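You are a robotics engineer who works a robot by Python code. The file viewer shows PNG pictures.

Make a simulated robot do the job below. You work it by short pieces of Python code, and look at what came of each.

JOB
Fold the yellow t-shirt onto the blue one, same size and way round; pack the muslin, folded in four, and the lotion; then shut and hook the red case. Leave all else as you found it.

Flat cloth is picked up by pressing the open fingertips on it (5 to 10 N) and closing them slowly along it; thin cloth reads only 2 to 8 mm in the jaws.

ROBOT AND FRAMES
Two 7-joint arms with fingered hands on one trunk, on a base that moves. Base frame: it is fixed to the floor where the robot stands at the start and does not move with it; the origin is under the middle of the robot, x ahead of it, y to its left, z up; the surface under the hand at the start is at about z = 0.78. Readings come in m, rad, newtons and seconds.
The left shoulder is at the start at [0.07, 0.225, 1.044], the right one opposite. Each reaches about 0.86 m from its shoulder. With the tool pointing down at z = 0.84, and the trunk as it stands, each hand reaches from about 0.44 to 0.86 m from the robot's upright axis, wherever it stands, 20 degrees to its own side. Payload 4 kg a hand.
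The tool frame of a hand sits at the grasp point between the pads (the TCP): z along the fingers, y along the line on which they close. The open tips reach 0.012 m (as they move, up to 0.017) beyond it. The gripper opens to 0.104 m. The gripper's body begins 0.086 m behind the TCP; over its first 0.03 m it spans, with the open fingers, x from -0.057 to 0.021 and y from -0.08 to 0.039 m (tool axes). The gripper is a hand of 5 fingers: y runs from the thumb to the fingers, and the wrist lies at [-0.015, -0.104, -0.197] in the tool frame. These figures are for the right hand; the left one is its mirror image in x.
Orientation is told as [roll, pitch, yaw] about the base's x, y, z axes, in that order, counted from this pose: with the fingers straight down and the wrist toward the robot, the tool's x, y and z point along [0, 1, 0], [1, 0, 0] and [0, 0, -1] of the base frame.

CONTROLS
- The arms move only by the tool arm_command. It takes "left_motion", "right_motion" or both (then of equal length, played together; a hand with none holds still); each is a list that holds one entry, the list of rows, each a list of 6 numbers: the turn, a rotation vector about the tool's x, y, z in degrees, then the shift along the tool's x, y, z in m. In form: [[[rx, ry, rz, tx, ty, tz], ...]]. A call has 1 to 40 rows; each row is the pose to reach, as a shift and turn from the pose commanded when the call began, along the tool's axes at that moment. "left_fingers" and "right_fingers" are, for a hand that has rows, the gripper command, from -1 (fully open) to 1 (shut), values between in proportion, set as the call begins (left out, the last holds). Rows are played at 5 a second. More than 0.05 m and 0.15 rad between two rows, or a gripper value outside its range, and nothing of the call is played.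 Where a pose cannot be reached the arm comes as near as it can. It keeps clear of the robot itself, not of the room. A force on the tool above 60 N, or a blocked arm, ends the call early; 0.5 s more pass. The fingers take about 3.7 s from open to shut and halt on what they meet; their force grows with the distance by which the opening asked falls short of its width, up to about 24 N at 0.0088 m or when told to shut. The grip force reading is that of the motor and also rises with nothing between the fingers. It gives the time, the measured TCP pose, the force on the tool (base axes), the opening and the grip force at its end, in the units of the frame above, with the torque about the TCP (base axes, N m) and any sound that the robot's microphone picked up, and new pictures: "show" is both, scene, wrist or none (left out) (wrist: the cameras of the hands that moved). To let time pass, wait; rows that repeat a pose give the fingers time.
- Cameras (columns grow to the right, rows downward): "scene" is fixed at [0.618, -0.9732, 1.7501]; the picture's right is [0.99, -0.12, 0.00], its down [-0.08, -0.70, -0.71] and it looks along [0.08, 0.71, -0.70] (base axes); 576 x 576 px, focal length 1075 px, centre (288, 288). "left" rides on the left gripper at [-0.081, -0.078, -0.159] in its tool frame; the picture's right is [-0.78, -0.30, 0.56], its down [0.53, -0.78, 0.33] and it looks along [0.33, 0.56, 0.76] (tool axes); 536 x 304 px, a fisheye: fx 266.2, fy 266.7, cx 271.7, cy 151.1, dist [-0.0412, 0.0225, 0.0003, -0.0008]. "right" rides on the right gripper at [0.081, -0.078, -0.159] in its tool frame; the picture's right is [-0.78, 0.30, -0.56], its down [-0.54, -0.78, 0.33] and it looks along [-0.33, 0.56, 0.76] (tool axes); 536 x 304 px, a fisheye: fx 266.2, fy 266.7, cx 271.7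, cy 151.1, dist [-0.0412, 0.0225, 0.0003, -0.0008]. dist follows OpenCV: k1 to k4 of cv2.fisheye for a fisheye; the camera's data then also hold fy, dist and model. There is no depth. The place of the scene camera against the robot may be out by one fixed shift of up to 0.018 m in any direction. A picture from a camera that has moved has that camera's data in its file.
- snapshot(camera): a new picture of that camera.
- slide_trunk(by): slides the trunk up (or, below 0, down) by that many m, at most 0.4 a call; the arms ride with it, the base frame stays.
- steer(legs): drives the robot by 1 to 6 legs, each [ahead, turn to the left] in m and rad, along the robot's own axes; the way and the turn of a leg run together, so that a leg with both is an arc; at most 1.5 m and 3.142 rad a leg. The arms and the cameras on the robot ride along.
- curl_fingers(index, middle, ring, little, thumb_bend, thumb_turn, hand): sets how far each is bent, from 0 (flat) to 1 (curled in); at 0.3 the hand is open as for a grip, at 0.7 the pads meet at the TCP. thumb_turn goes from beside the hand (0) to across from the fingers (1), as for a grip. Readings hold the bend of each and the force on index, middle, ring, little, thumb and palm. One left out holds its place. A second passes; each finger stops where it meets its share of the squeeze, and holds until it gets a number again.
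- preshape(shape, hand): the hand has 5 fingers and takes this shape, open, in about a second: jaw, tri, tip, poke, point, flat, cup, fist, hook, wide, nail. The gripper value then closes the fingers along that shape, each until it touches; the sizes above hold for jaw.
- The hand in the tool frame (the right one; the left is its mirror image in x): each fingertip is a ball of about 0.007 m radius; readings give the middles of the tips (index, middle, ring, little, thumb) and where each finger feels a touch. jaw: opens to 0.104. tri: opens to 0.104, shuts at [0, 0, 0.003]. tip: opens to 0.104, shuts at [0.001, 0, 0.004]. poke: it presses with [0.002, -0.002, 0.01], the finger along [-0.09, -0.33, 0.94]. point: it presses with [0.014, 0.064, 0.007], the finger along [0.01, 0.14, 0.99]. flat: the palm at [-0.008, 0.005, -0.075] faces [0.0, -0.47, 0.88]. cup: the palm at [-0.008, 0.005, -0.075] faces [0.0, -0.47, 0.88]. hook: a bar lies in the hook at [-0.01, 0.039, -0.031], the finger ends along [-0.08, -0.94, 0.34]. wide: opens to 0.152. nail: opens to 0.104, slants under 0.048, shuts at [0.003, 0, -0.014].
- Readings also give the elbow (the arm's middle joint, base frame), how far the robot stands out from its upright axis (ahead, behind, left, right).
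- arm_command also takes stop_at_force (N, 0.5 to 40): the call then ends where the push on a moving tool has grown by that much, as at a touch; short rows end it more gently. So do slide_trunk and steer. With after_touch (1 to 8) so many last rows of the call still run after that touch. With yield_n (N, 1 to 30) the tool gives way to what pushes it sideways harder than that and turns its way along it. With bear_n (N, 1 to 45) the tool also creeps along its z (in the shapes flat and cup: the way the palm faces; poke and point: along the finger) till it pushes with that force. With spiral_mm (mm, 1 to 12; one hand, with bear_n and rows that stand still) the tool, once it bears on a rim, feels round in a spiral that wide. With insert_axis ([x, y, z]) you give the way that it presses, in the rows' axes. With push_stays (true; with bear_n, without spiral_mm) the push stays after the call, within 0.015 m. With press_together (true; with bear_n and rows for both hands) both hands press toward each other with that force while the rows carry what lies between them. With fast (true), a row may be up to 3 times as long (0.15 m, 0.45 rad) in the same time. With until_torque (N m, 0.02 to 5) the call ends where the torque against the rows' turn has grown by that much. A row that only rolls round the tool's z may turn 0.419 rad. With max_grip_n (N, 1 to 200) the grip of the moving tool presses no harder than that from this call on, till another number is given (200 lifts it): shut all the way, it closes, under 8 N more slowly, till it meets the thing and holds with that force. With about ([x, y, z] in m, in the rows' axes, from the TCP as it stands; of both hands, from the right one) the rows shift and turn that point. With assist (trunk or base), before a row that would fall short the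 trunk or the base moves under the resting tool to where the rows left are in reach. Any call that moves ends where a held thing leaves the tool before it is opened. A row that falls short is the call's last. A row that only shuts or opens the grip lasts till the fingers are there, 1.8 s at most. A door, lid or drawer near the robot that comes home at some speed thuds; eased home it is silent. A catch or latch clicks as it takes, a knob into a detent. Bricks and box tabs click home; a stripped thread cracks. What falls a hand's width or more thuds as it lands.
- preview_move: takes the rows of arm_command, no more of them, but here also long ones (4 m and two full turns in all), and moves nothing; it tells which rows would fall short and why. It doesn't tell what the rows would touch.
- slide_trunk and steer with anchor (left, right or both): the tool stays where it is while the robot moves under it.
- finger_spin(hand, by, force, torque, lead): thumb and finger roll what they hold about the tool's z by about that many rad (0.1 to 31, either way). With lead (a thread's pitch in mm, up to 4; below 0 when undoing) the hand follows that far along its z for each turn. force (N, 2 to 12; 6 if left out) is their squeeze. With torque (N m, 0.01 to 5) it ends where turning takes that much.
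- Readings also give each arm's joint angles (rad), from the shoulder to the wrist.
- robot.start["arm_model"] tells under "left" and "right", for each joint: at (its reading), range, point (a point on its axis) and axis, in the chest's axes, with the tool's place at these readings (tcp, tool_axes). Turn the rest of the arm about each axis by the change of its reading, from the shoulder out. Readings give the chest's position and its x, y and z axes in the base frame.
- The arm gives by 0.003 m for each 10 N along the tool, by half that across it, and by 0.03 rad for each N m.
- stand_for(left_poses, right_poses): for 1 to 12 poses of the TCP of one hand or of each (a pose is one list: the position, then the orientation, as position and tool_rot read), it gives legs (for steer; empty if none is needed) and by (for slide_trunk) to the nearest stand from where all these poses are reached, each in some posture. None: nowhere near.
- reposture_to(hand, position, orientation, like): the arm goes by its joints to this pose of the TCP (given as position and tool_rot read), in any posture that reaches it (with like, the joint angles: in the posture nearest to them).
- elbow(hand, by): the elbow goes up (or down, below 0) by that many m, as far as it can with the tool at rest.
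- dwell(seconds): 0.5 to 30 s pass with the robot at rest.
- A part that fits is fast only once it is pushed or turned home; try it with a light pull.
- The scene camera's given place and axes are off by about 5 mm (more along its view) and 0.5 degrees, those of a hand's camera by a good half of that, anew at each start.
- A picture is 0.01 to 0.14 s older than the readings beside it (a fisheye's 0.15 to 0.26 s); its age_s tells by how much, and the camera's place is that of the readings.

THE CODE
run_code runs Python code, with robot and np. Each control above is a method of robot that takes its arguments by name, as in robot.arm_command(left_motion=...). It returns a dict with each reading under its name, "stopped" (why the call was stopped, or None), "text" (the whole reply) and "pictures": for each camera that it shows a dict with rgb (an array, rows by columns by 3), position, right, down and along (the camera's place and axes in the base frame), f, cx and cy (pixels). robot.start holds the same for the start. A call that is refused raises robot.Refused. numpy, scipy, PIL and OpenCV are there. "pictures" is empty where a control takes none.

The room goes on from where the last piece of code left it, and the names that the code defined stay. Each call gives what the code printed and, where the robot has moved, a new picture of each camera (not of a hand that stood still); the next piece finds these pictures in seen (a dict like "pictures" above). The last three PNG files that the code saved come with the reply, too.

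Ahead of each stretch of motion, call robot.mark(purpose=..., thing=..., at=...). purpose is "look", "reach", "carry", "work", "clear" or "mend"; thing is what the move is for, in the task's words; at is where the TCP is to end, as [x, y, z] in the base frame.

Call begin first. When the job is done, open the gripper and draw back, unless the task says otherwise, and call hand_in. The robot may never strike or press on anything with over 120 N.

Request:
begin()

```text
The code runs in /workdir/runs/start0.
clock: 0.0
left_position: [0.6104, -0.0154, 0.9958]
left_tool_rot: [0.0, 0.002, 0.0]
left_contact_force: [0.0, 0.0, 0.0]
left_moment: [0.0, 0.0, 0.0]
left_grip_width: 0.1036
left_grip_force: 0.1
left_shape: jaw
left_bend: [0.3, 0.3, 0.3, 0.3, 0.3, 0.97]
left_finger forces: [0.0, 0.1, 0.1, 0.1, 0.0, 0.0]
left_fingertips: [[-0.006, 0.0584, 0.0035], [0.011, 0.0594, 0.0039], [0.0275, 0.0606, 0.0003], [0.0438, 0.0568, -0.0192], [0.0005, -0.059, 0.0017]]
left_joint angles: [1.25, -0.162, -0.529, 1.412, 0.192, -2.009, 0.607]
left_elbow: [0.383, 0.162, 0.959]
right_position: [0.4008, -0.3439, 0.9695]
right_tool_rot: [0.004, 0.005, -0.005]
right_contact_force: [0.0, 0.0, 0.0]
right_moment: [0.0, 0.0, 0.0]
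right_grip_width: 0.1037
right_grip_force: 0.0
right_shape: jaw
right_bend: [0.3, 0.3, 0.3, 0.3, 0.3, 0.97]
right_finger forces: [0.0, 0.0, 0.1, 0.1, 0.0, 0.0]
right_fingertips: [[0.0062, 0.058, 0.003], [-0.012, 0.059, 0.0045], [-0.0287, 0.0596, 0.0006], [-0.0431, 0.0569, -0.0198], [-0.0004, -0.0589, 0.0021]]
right_joint angles: [0.37, 2.1, -0.152, 2.327, 1.681, -0.906, 0.756]
right_elbow: [0.029, -0.511, 1.204]
trunk travel left (down, up): [-0.539, 0.401]
robot x, y, heading: [-0.0002, -0.0018, -0.001]
stands out: [0.69, 0.27, 0.31, 0.59]
chest position: [0.0002, -0.0002, 1.0443]
chest axes: [[1.0, 0.0, -0.0002], [0.0, 1.0, 0.0002], [0.0002, -0.0002, 1.0]]
at 0 s; pictures: scene, right, left
```

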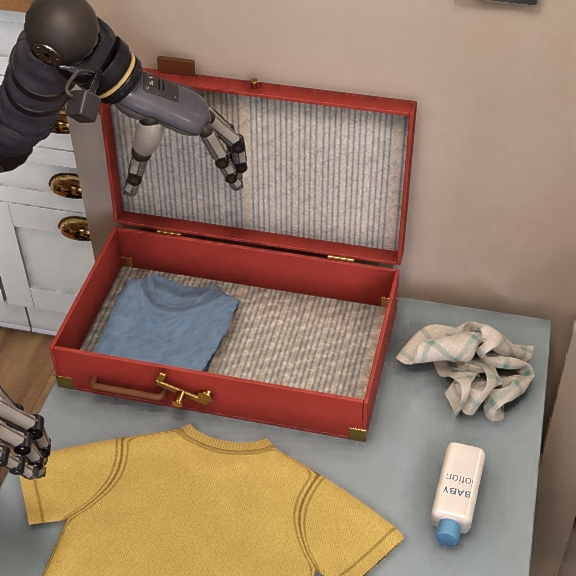

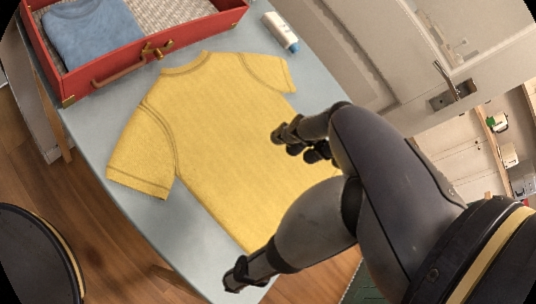

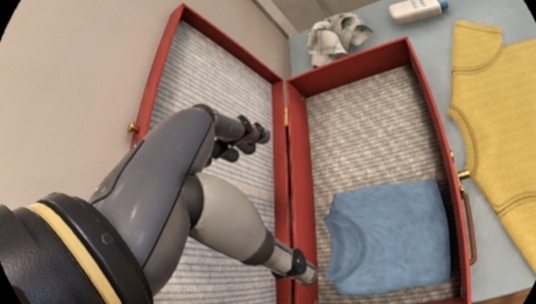

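```python
import numpy as np, cv2
from PIL import Image
S=robot.start
print(S.keys())
for k,p in S['pictures'].items():
    print(k,{a:(b if a!='rgb' else b.shape) for a,b in p.items()})
print(S['arm_model'])
def save(p,name,scale=2,box=None):
    im=Image.fromarray(p['rgb'] if isinstance(p,dict) else p)
    if box: im=im.crop(box)
    im=im.resize((int(im.width*scale),int(im.height*scale)),Image.BICUBIC); im.save(name)
for k,p in S['pictures'].items(): save(p,f's_{k}.png',2 if k=='scene' else 2.5)
import os; print(os.getcwd())
```

```text
dict_keys(['stopped', 'text', 'clock', 'left_position', 'left_tool_rot', 'left_contact_force', 'left_moment', 'left_grip_width', 'left_grip_force', 'left_shape', 'left_bend', 'left_finger forces', 'left_fingertips', 'left_joint angles', 'left_elbow', 'right_position', 'right_tool_rot', 'right_contact_force', 'right_moment', 'right_grip_width', 'right_grip_force', 'right_shape', 'right_bend', 'right_finger forces', 'right_fingertips', 'right_joint angles', 'right_elbow', 'trunk travel left (down, up)', 'robot x, y, heading', 'stands out', 'chest position', 'chest axes', 'pictures', 'arm_model'])
scene {'position': array([ 0.618 , -0.9732,  1.7501]), 'right': array([ 0.9932, -0.1168,  0.    ]), 'down': array([-0.082 , -0.6971, -0.7122]), 'along': array([ 0.0832,  0.7074, -0.702 ]), 'f': 1074.8, 'cx': 288.0, 'cy': 288.0, 'age_s': 0.032, 'rgb': (576, 576, 3)}
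right {'position': array([ 0.3237, -0.2621,  1.1295]), 'right': array([ 0.2945, -0.7794,  0.5531]), 'down': array([-0.7823, -0.5291, -0.3289]), 'along': array([ 0.549 , -0.3358, -0.7654]), 'f': 266.2, 'cx': 271.7, 'cy': 151.1, 'fy': 266.7, 'dist': array([-0.0412,  0.0225,  0.0003, -0.0008]), 'model': 'fisheye', 'age_s': 0.234, 'rgb': (304, 536, 3)}
left {'position': array([ 0.5328, -0.0973,  1.1549]), 'right': array([-0.2983, -0.7757, -0.556 ]), 'down': array([-0.7768,  0.5358, -0.3309]), 'along': array([ 0.5546,  0.3332, -0.7624]), 'f': 266.2, 'cx': 271.7, 'cy': 151.1, 'fy': 266.7, 'dist': array([-0.0412,  0.0225,  0.0003, -0.0008]), 'model': 'fisheye', 'age_s': 0.171, 'rgb': (304, 536, 3)}
{'left': {'at': [1.25053, -0.16249, -0.52918, 1.41249, 0.19164, -2.0094, 0.6079], 'range': [[-1.15192, 2.96706], [-0.40143, 2.56563], [-2.56563, 2.56563], [0.03491, 2.51327], [-2.86234, 2.86234], [-2.00713, 2.00713], [-3.00197, 3.00197]], 'point': [[0.0698, 0.1552, 0.0], [0.0698, 0.2252, 0.0], [0.1626, 0.2092, -0.0307], [0.3828, 0.1619, -0.0855], [0.4344, 0.1089, -0.0164], [0.5059, -0.0001, 0.1492], [0.539, -0.0001, 0.1052]], 'axis': [[0.0, -1.0, 0.0002], [0.3147, 0.0002, 0.9492], [-0.9367, 0.1618, 0.3105], [-0.2914, -0.852, -0.4351], [-0.3394, 0.5173, -0.7857], [-0.4563, -0.8209, -0.3434], [-0.6006, -0.0006, 0.7996]], 'slides': [False, False, False, False, False, False, False], 'tcp': [0.6101, -0.015, -0.0482], 'tool_axes': [[-0.0004, 1.0, 0.0004], [1.0, 0.0004, -0.0015], [-0.0015, 0.0004, -1.0]]}, 'right': {'at': [0.36949, 2.09998, -0.15219, 2.32617, 1.6811, -0.90548, 0.75555], 'range': [[-1.15192, 2.96706], [-0.40143, 2.56563], [-2.56563, 2.56563], [0.03491, 2.51327], [-2.86234, 2.86234], [-2.00713, 2.00713], [-3.00197, 3.00197]], 'point': [[0.0698, -0.1548, 0.0001], [0.0698, -0.2248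, 0.0001], [0.0518, -0.3103, 0.0467], [0.029, -0.5112, 0.1602], [0.122, -0.4716, 0.1553], [0.2971, -0.3586, 0.1233], [0.3299, -0.3586, 0.0792]], 'axis': [[0.0, -1.0, 0.0002], [-0.9324, -0.0001, -0.3613], [-0.1824, -0.8631, 0.4709], [-0.167, 0.4992, 0.8502], [0.8305, 0.536, -0.1517], [0.5466, -0.7316, 0.4074], [0.5972, -0.0004, -0.8021]], 'slides': [False, False, False, False, False, False, False], 'tcp': [0.4005, -0.3435, -0.0745], 'tool_axes': [[0.0046, 1.0, 0.0029], [1.0, -0.0046, -0.0058], [-0.0058, 0.0029, -1.0]]}}
/workdir/runs/start0
at 0 s; pictures: s_scene.png, s_right.png, s_left.png
```

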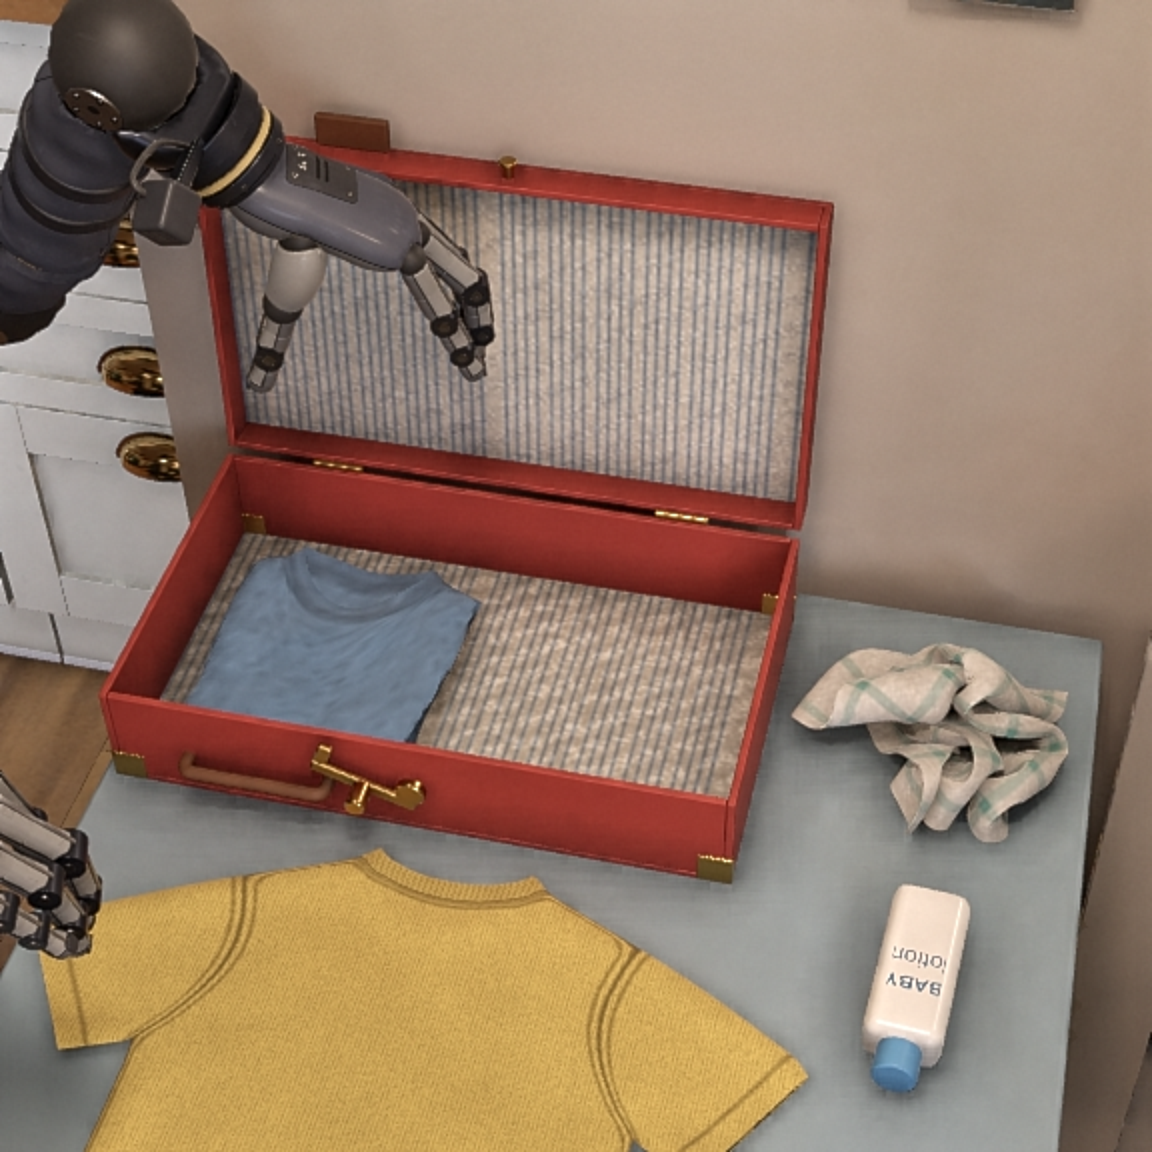

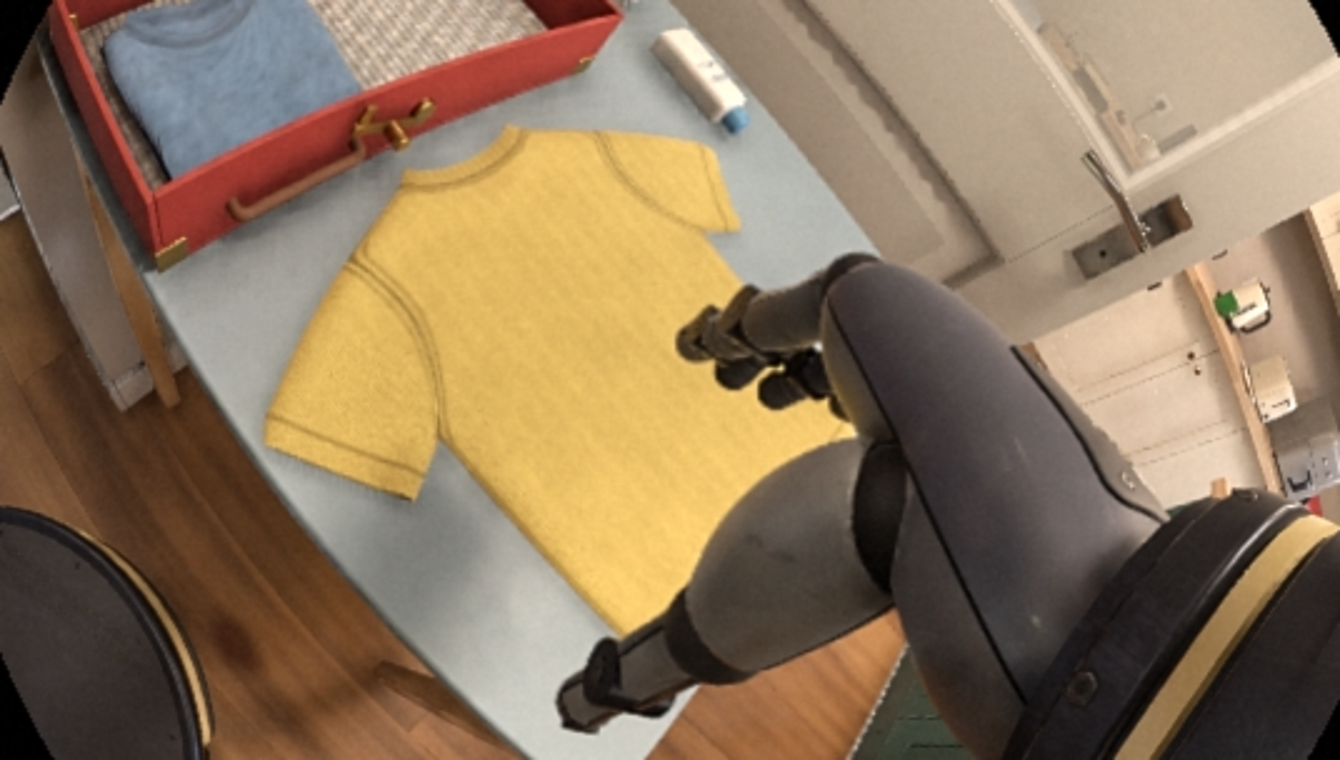

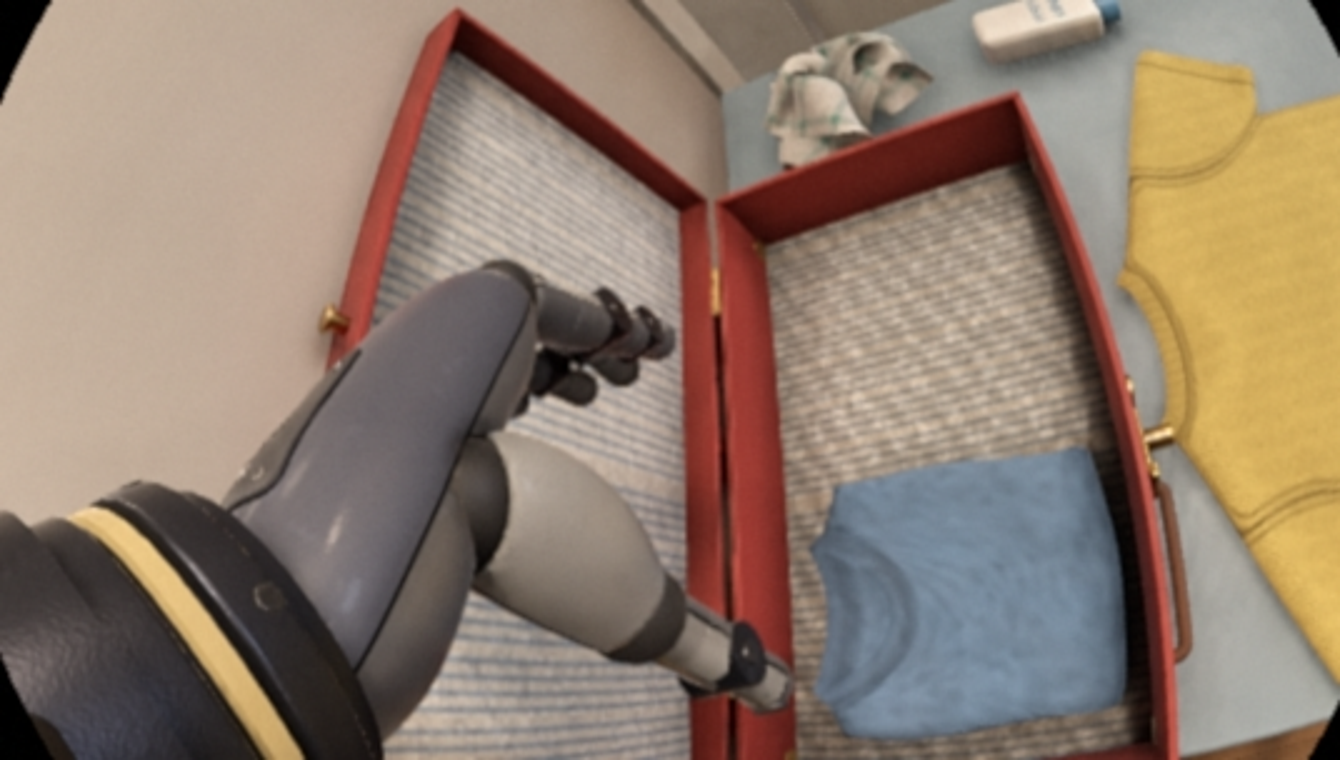

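```python
from scipy.spatial.transform import Rotation as Rot
def proj(p,P):
    P=np.asarray(P,float); d=P-p['position']
    x=d@p['right']; y=d@p['down']; z=d@p['along']
    if p.get('model')=='fisheye':
        r=np.hypot(x,y); th=np.arctan2(r,z); k=p['dist']
        td=th*(1+k[0]*th**2+k[1]*th**4+k[2]*th**6+k[3]*th**8)
        s=td/np.maximum(r,1e-9)
        u=p['f']*x*s+p['cx']; v=p['fy']*y*s+p['cy']
        bad=th>1.35
        u=np.where(bad,-1e3,u)
        return np.stack([u,v],-1)
    return np.stack([p['f']*x/z+p['cx'],p['f']*y/z+p['cy']],-1)
def ray(p,u,v):
    if p.get('model')=='fisheye':
        a=(u-p['cx'])/p['f']; b=(v-p['cy'])/p['fy']; td=np.hypot(a,b); th=td; k=p['dist']
        for _ in range(30):
            th=td/(1+k[0]*th**2+k[1]*th**4+k[2]*th**6+k[3]*th**8)
        d=np.sin(th)*(a*p['right']+b*p['down'])/max(td,1e-9)+np.cos(th)*p['along']
    else:
        d=(u-p['cx'])/p['f']*p['right']+(v-p['cy'])/p['f']*p['down']+p['along']
    return d/np.linalg.norm(d)
def onz(p,u,v,z):
    d=ray(p,u,v); return p['position']+d*(z-p['position'][2])/d[2]
def tri(obs):
    A=np.zeros((3,3));b=np.zeros(3)
    for p,u,v in obs:
        d=ray(p,u,v);M=np.eye(3)-np.outer(d,d);A+=M;b+=M@p['position']
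    X=np.linalg.solve(A,b)
    res=[np.linalg.norm(np.cross(X-p['position'],ray(p,u,v))) for p,u,v in obs]
    return X.round(4),np.round(res,4)
def ortho(p,z,name=None,xr=(0.3,1.1),yr=(-0.8,0.3),res=0.001,grid=0.05):
    xs=np.arange(xr[0],xr[1],res); ys=np.arange(yr[1],yr[0],-res)
    X,Y=np.meshgrid(xs,ys); P=np.stack([X,Y,np.full_like(X,z)],-1)
    uv=proj(p,P).astype(np.float32)
    im=cv2.remap(np.ascontiguousarray(p['rgb']),uv[...,0],uv[...,1],cv2.INTER_CUBIC)
    if grid:
        ov=im.copy()
        for x in np.arange(np.ceil(xr[0]/grid)*grid,xr[1],grid):
            c=int(round((x-xr[0])/res)); cv2.line(ov,(c,0),(c,im.shape[0]),(0,255,255),1)
        for y in np.arange(np.ceil(yr[0]/grid)*grid,yr[1],grid):
            r=int(round((yr[1]-y)/res)); cv2.line(ov,(0,r),(im.shape[1],r),(0,255,255),1)
        im=cv2.addWeighted(im,0.75,ov,0.25,0)
        for x in np.arange(np.ceil(xr[0]/grid)*grid,xr[1],grid):
            c=int(round((x-xr[0])/res)); cv2.putText(im,f'{x:.2f}',(c-14,12),0,0.38,(255,255,255),1)
        for y in np.arange(np.ceil(yr[0]/grid)*grid,yr[1],grid):
            r=int(round((yr[1]-y)/res)); cv2.putText(im,f'{y:.2f}',(0,r+4),0,0.38,(255,255,255),1)
    if name: Image.fromarray(im).save(name)
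    return im
P0=S['pictures']
sc,ri,le=P0['scene'],P0['right'],P0['left']
# correspondences (scene/2, right/2.5, left/2.5)
def T(s=None,r=None,l=None):
    o=[]
    if s:o.append((sc,s[0]/2,s[1]/2))
    if r:o.append((ri,r[0]/2.5,r[1]/2.5))
    if l:o.append((le,l[0]/2.5,l[1]/2.5))
    return tri(o)
print('collar R',T((535,877),(508,125),(1119,278)))
print('collar L',T((380,849),(405,171),None))
print('far sleeve top',T((808,1077),(712,147),(1143,52)))
print('near sleeve bot',T((58,1049),(415,501)))
print('near armpit',T((131,1040),(440,440)))
print('far armpit',T((634,1143),(706,235),(1255,117)))
print('case front far top',T((735,803),(623,14),(1017,92)))
print('case front near top',T((102,694),(155,198)))
print('case back far top',T((798,540),None,(716,199)))
print('lid top far',T((832,203),None,(457,9)))
print('peg',T((508,160),None,(326,320)))
print('lotion cap',T((895,1075),(738,123),(1115,12)))
for k,p in P0.items(): ortho(p,0.78,f'o_{k}.png')
```

```text
collar R (array([ 0.6835, -0.2222,  0.7716]), array([0.0033, 0.0057, 0.0037]))
collar L (array([ 0.598 , -0.1827,  0.7611]), array([0.0044, 0.0044]))
far sleeve top (array([ 0.8125, -0.3713,  0.7731]), array([0.0027, 0.0031, 0.0019]))
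near sleeve bot (array([ 0.4167, -0.2997,  0.7569]), array([0.0002, 0.0002]))
near armpit (array([ 0.4562, -0.297 ,  0.7557]), array([0.0013, 0.0013]))
far armpit (array([ 0.7169, -0.3983,  0.7686]), array([0.0016, 0.0006, 0.0013]))
case front far top (array([ 0.7929, -0.2361,  0.8398]), array([0.004 , 0.0047, 0.0019]))
case front near top (array([ 0.4457, -0.1001,  0.8281]), array([0.007, 0.007]))
case back far top (array([ 0.8674, -0.0357,  0.8387]), array([0.0031, 0.0031]))
lid top far (array([ 0.8725, -0.0128,  1.0644]), array([0.003, 0.003]))
peg (array([0.6996, 0.0537, 1.0697]), array([0.0037, 0.0037]))
lotion cap (array([ 0.8545, -0.3813,  0.7828]), array([0.0024, 0.004 , 0.002 ]))
at 0 s; pictures: o_scene.png, o_right.png, o_left.png
```

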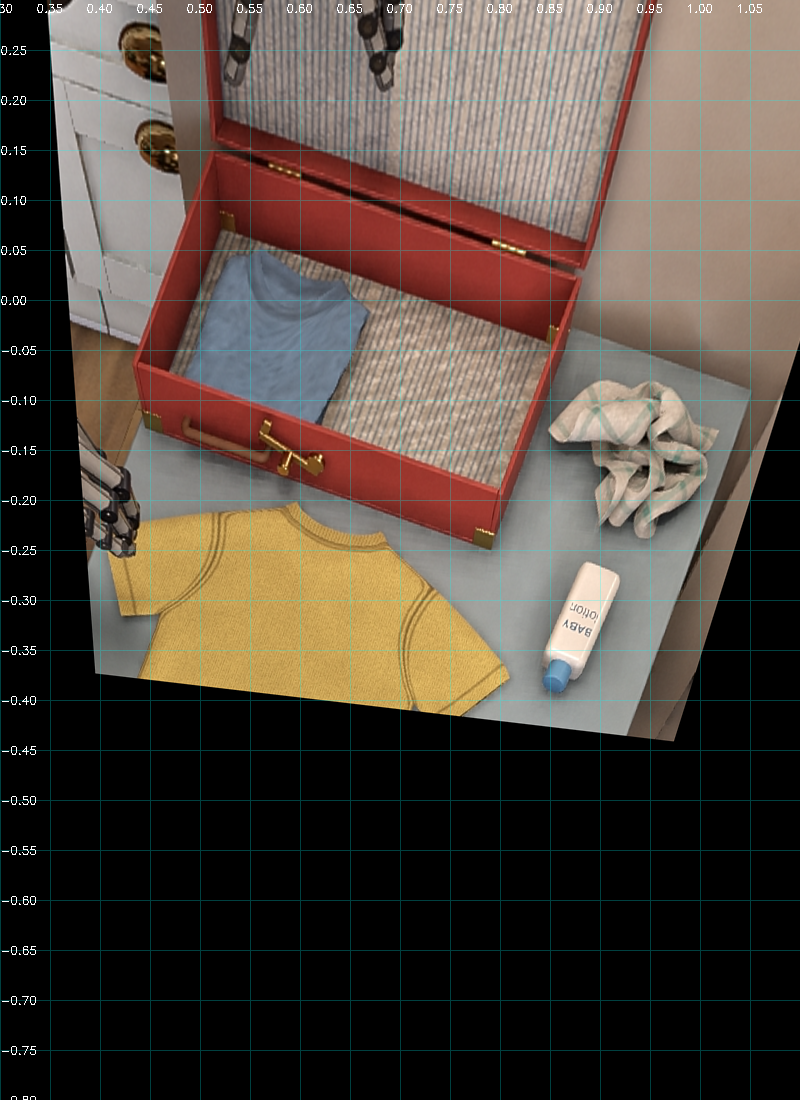

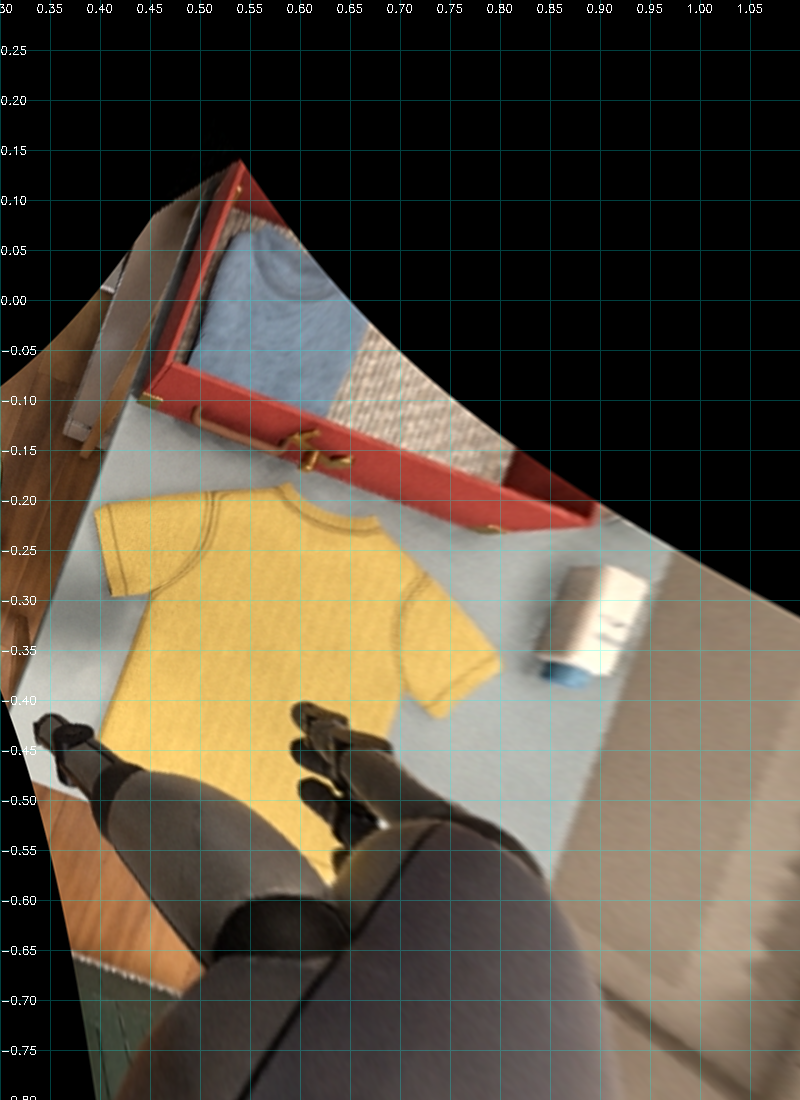

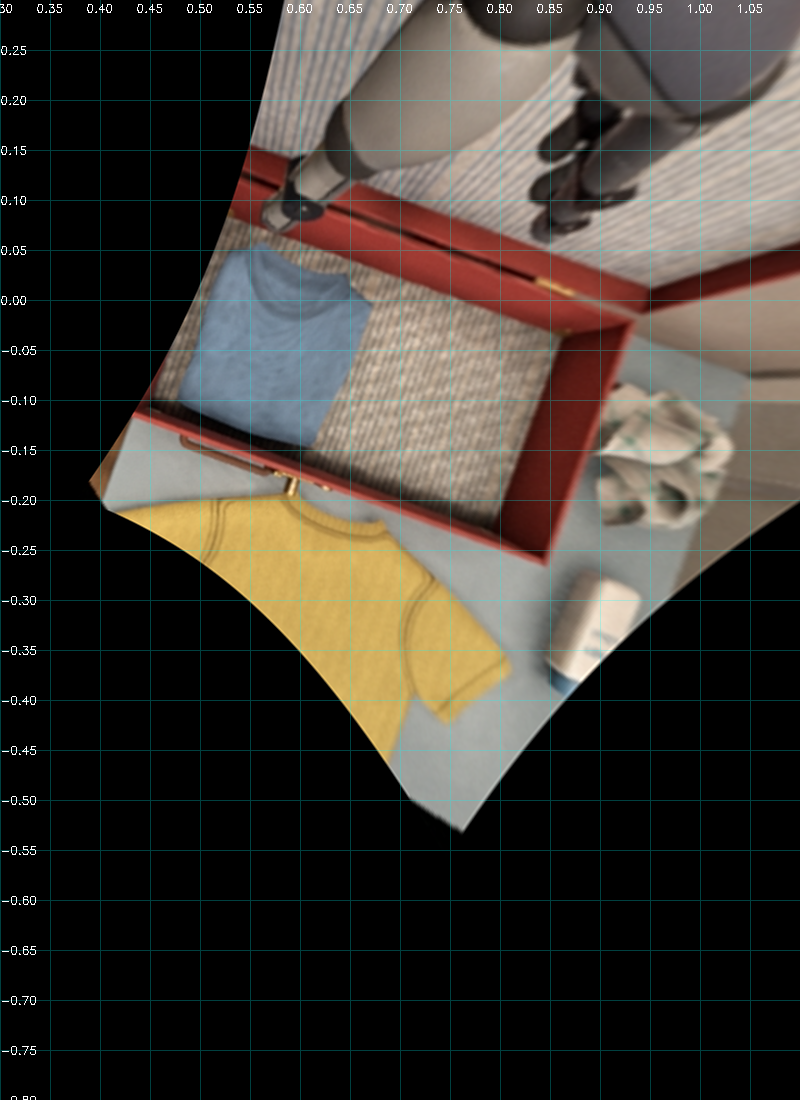

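```python
R0=np.array([[0,1,0],[1,0,0],[0,0,-1.]]).T
def rpy2R(rpy): return Rot.from_euler('xyz',rpy).as_matrix()@R0
def R2rpy(R): return Rot.from_matrix(R@R0.T).as_euler('xyz')
def tips(r,h):
    R=rpy2R(r[h+'_tool_rot']); return np.array(r[h+'_position'])+np.array(r[h+'_fingertips'])@R.T
# average several snapshots to cut the grain
def snap(cam,n=4):
    ps=[robot.snapshot(camera=cam)['pictures'][cam] for _ in range(n)]
    p=dict(ps[-1]); p['rgb']=np.mean([q['rgb'].astype(float) for q in ps],0).round().astype(np.uint8); return p
sc=snap('scene',6)
im=cv2.resize(sc['rgb'],None,fx=4,fy=4,interpolation=cv2.INTER_CUBIC)
for h in ('left','right'):
    for q in proj(sc,tips(S,h)):
        print(h,q.round(1)); cv2.circle(im,(int((q[0]+.5)*4),int((q[1]+.5)*4)),4,(0,255,0),-1)
a=im[400:900,400:1100]; b=im[1500:2000,0:400]
Image.fromarray(np.hstack([a,b])).save('a.png')
save(sc,'b.png',5,(60,260,260,430))
save(sc,'c.png',6,(385,305,550,435))
```

```text
left [234.  174.4]
left [233.7 165.3]
left [233.5 153.8]
left [228.4 131.7]
left [128.9 177. ]
right [ 34.9 428. ]
right [ 35.2 444.9]
right [ 34.1 457.2]
right [ 26.3 456.8]
right [-96.7 444.3]
at 0 s; pictures: a.png, b.png, c.png
```

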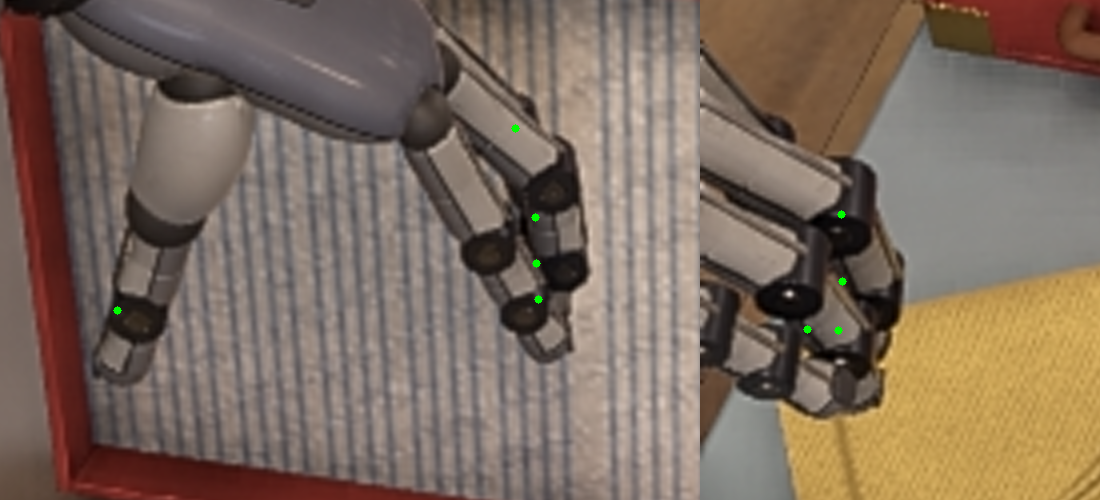

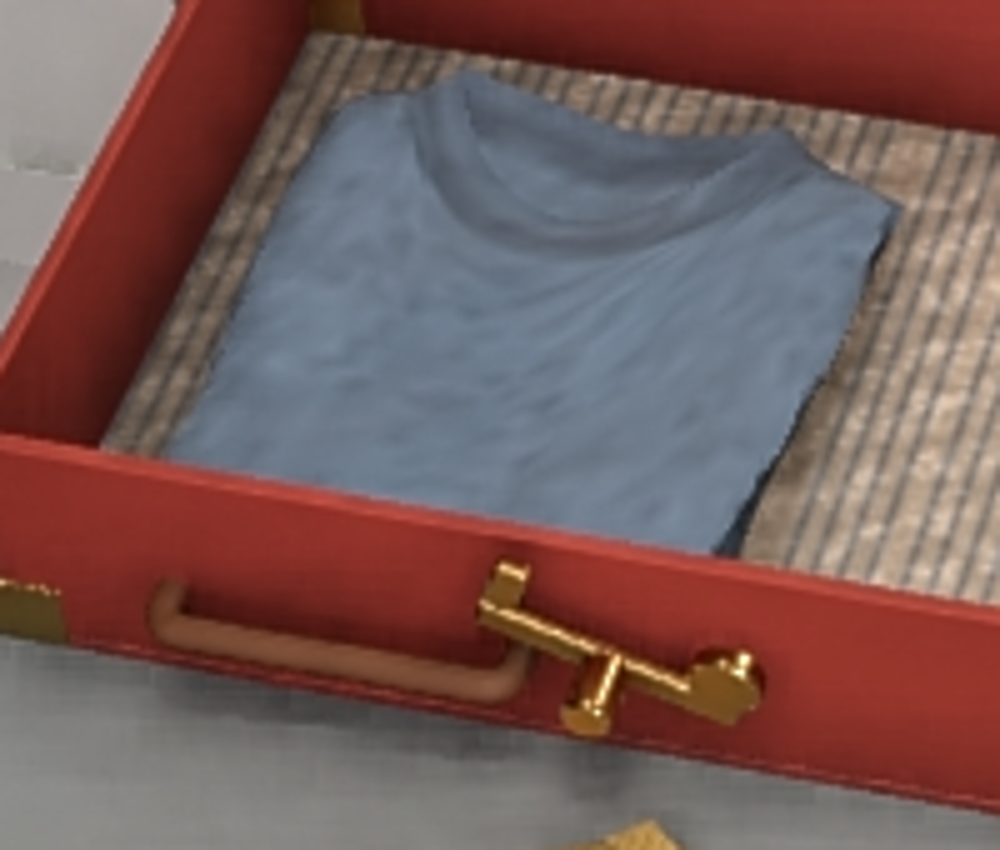

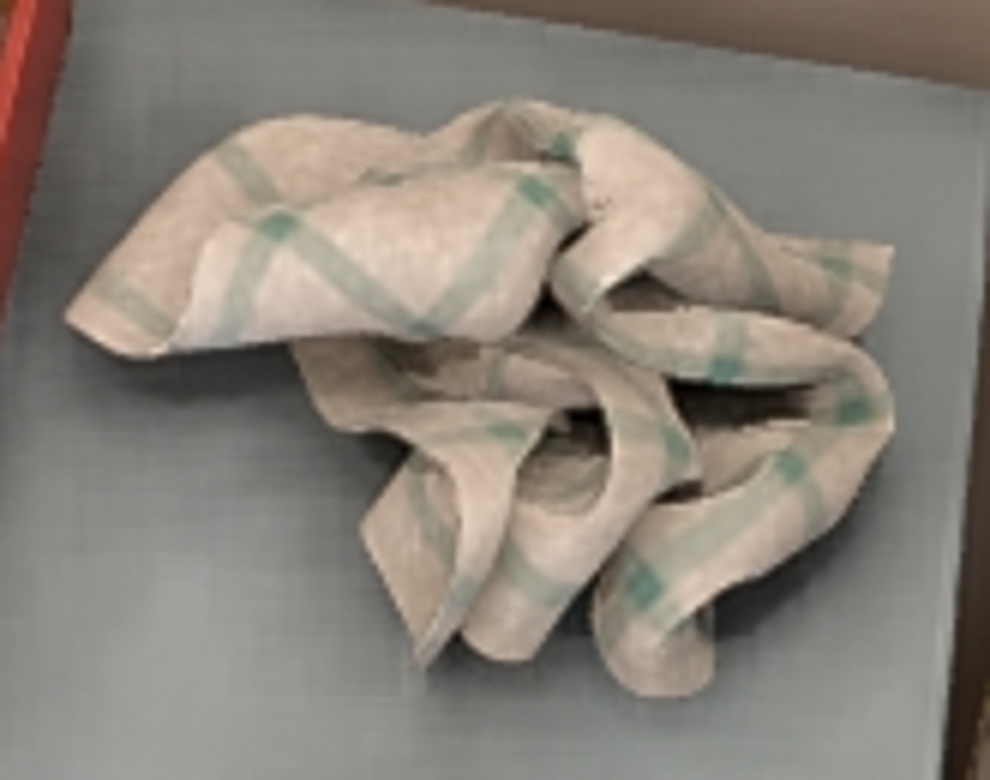

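```python
from scipy.optimize import least_squares
ri=snap('right',5); le=snap('left',5)
def adj(p,d):
    q=dict(p); q['position']=p['position']+d[:3]; R=Rot.from_rotvec(d[3:6]).as_matrix()
    for k in ('right','down','along'): q[k]=R@p[k]
    return q
def px(a,s): return None if a is None else (np.array(a)+.5)/s-.5
pts={ # scene, right, left, on table?
'colR':((535,877),(508,125),(1119,278),1),'colL':((380,849),(405,171),None,1),
'fst':((808,1077),(712,147),(1143,52),1),'nsb':((58,1049),(415,501),None,1),'nap':((131,1040),(440,440),None,1),
'fap':((634,1143),(706,235),(1255,117),1),'fsb':(None,(741,231),(1252,68),1),
'nseam':((243,876),(353,262),(1248,537),1),'fseam':((636,950),(598,131),(1130,180),1),
'cfft':((735,803),(623,14),(1017,92),0),'cfnt':((102,694),(155,198),None,0),'cbft':((798,540),None,(716,199),0),
'lidf':((832,203),None,(457,9),0),'peg':((508,160),None,(326,320),0),'knob':((355,805),(402,143),(1170,436),0),
'tabcorner':((1102,641),None,(722,93),1)}
names=list(pts)
X0=np.array([T(*pts[n][:3])[0] for n in names])
tl=tips(S,'left')
tipobs=[(tl[4],np.array([130.0,189.5])),(tl[0],np.array([236.2,184.0]))]
def resid(x):
    cams=[adj(sc,x[0:6]),adj(ri,x[6:12]),adj(le,x[12:18])]; zt=x[18]; X=x[19:].reshape(-1,3); r=[]
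    for n,P in zip(names,X):
        for c,o,s in zip(cams,pts[n][:3],(2,2.5,2.5)):
            if o is not None: r+=list((proj(c,P)-px(o,s))/(1.0 if s==2 else 0.8))
        if pts[n][3]: r.append((P[2]-zt)/0.001)
    for P,o in tipobs: r+=list((proj(cams[0],P)-o)/1.5)
    r+=list(x[0:3]/0.011)+list(x[3:6]/0.006)+list(x[6:9]/0.002)+list(x[9:12]/0.005)+list(x[12:15]/0.002)+list(x[15:18]/0.005)
    return np.array(r)
sol=least_squares(resid,np.r_[np.zeros(18),0.767,X0.ravel()],x_scale=0.01)
x=sol.x; print(x[:18].reshape(3,6).round(4),x[18],sol.cost)
PT={n:P for n,P in zip(names,x[19:].reshape(-1,3))}
for n in names: print(n,PT[n].round(4))
DS=x[:6].copy(); ZT=x[18]
scA,riA,leA=adj(sc,x[:6]),adj(ri,x[6:12]),adj(le,x[12:18])
d=PT['cfft']-PT['cfnt']; print(np.degrees(np.arctan2(d[1],d[0])),np.linalg.norm(d))
d=PT['cbft']-PT['cfft']; print(np.degrees(np.arctan2(d[1],d[0])),np.linalg.norm(d))
```

```text
[[ 0.0041  0.0052 -0.0001  0.0068  0.0113 -0.0042]
 [ 0.0026 -0.0017 -0.0012 -0.0041 -0.0038  0.0028]
 [-0.0035  0.0031  0.0032  0.0016 -0.0021 -0.005 ]] 0.7810296383811445 47.05977891550051
colR [ 0.6786 -0.2195  0.7815]
colL [ 0.5917 -0.1857  0.7805]
fst [ 0.8056 -0.3668  0.7815]
nsb [ 0.4153 -0.2991  0.7811]
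nap [ 0.4532 -0.2968  0.7804]
fap [ 0.7101 -0.3926  0.7804]
fsb [ 0.7411 -0.4233  0.7811]
nseam [ 0.5133 -0.1974  0.7817]
fseam [ 0.7286 -0.2754  0.7814]
cfft [ 0.7874 -0.2336  0.8477]
cfnt [ 0.4435 -0.1087  0.8501]
cbft [ 0.8618 -0.0335  0.8483]
lidf [ 0.8713 -0.0102  1.0704]
peg [0.7002 0.061  1.0748]
knob [ 0.5804 -0.18    0.8145]
tabcorner [ 1.0496 -0.0787  0.7807]
-19.968383372485455 0.36586040195302405
69.58429181374463 0.2134638596320775
at 0 s; pictures: none, as the robot has not moved
```

```python
cams=[scA,riA,leA]
for n in names:
    print(n,[ (proj(c,PT[n])-px(o,s)).round(1).tolist() for c,o,s in zip(cams,pts[n][:3],(2,2.5,2.5)) if o is not None])
print([(proj(scA,P)-o).round(1) for P,o in tipobs])
TH=np.radians(-20.0); U=np.array([np.cos(TH),np.sin(TH),0]); V=np.array([-np.sin(TH),np.cos(TH),0]); Z=np.array([0,0,1.])
def W(u,v,z): return u*U+v*V+z*Z
def UV(P): P=np.asarray(P); return np.stack([P@U,P@V,P[...,2]],-1).round(4)
def orth(p,z,name=None,ur=(0.40,1.06),vr=(-0.42,0.34),res=0.0008,grid=0.05,alpha=0.25):
    us=np.arange(ur[0],ur[1],res); vs=np.arange(vr[1],vr[0],-res)
    A,B=np.meshgrid(us,vs); P=A[...,None]*U+B[...,None]*V+z*Z
    uv=proj(p,P).astype(np.float32)
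    im=cv2.remap(np.ascontiguousarray(p['rgb']),uv[...,0],uv[...,1],cv2.INTER_CUBIC)
    if grid:
        ov=im.copy(); gx=np.arange(np.ceil(ur[0]/grid-1e-6)*grid,ur[1],grid); gy=np.arange(np.ceil(vr[0]/grid-1e-6)*grid,vr[1],grid)
        for x in gx: c=int(round((x-ur[0])/res)); cv2.line(ov,(c,0),(c,im.shape[0]),(0,255,255),1)
        for y in gy: r=int(round((vr[1]-y)/res)); cv2.line(ov,(0,r),(im.shape[1],r),(0,255,255),1)
        im=cv2.addWeighted(im,1-alpha,ov,alpha,0)
        for x in gx: c=int(round((x-ur[0])/res)); cv2.putText(im,f'{x:.2f}',(c-14,12),0,0.4,(255,255,255),1)
        for y in gy: r=int(round((vr[1]-y)/res)); cv2.putText(im,f'{y:.2f}',(0,r+4),0,0.4,(255,255,255),1)
    if name: Image.fromarray(im).save(name)
    return im
for n in names: print(n,UV(PT[n]))
orth(scA,0.781,'a.png');orth(riA,0.781,'b.png');orth(leA,0.79,'c.png');
```

```text
colR [[0.6, 0.5], [0.5, -0.3], [-0.0, 1.1]]
colL [[-0.5, -0.4], [0.5, -0.2]]
fst [[0.7, -0.1], [-0.2, 0.3], [0.3, 0.6]]
nsb [[-0.4, 0.3], [-0.0, -0.4]]
nap [[-0.6, -0.6], [0.6, -0.2]]
fap [[0.2, -0.2], [-0.8, -0.8], [1.4, -0.7]]
fsb [[0.6, -0.1], [-0.2, 0.5]]
nseam [[-0.8, 0.7], [-0.4, 0.3], [-0.9, -0.7]]
fseam [[0.9, -0.2], [-0.9, 0.1], [0.8, 0.1]]
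cfft [[0.2, -0.3], [0.2, 0.2], [0.1, 0.2]]
cfnt [[0.2, -0.6], [0.1, 0.4]]
cbft [[0.4, -0.8], [0.8, 0.3]]
lidf [[0.0, 4.5], [-3.5, -0.7]]
peg [[-0.2, -1.2], [0.7, -0.0]]
knob [[-0.6, -0.2], [0.2, 0.4], [-0.5, -0.3]]
tabcorner [[0.1, -1.1], [1.0, -0.2]]
[array([ 0.1, -1.6]), array([-0.8,  0. ])]
colR [0.7127 0.0259 0.7815]
colL [0.6195 0.0278 0.7805]
fst [ 0.8825 -0.0691  0.7815]
nsb [ 0.4926 -0.139   0.7811]
nap [ 0.5274 -0.1239  0.7804]
fap [ 0.8016 -0.1261  0.7804]
fsb [ 0.8412 -0.1442  0.7811]
nseam [ 0.5498 -0.0099  0.7817]
fseam [ 0.7788 -0.0096  0.7814]
cfft [0.8198 0.0498 0.8477]
cfnt [0.4539 0.0496 0.8501]
cbft [0.8213 0.2633 0.8483]
lidf [0.8223 0.2885 1.0704]
peg [0.6371 0.2968 1.0748]
knob [0.6069 0.0294 0.8145]
tabcorner [1.0132 0.285  0.7807]
at 0 s; pictures: a.png, b.png, c.png
```

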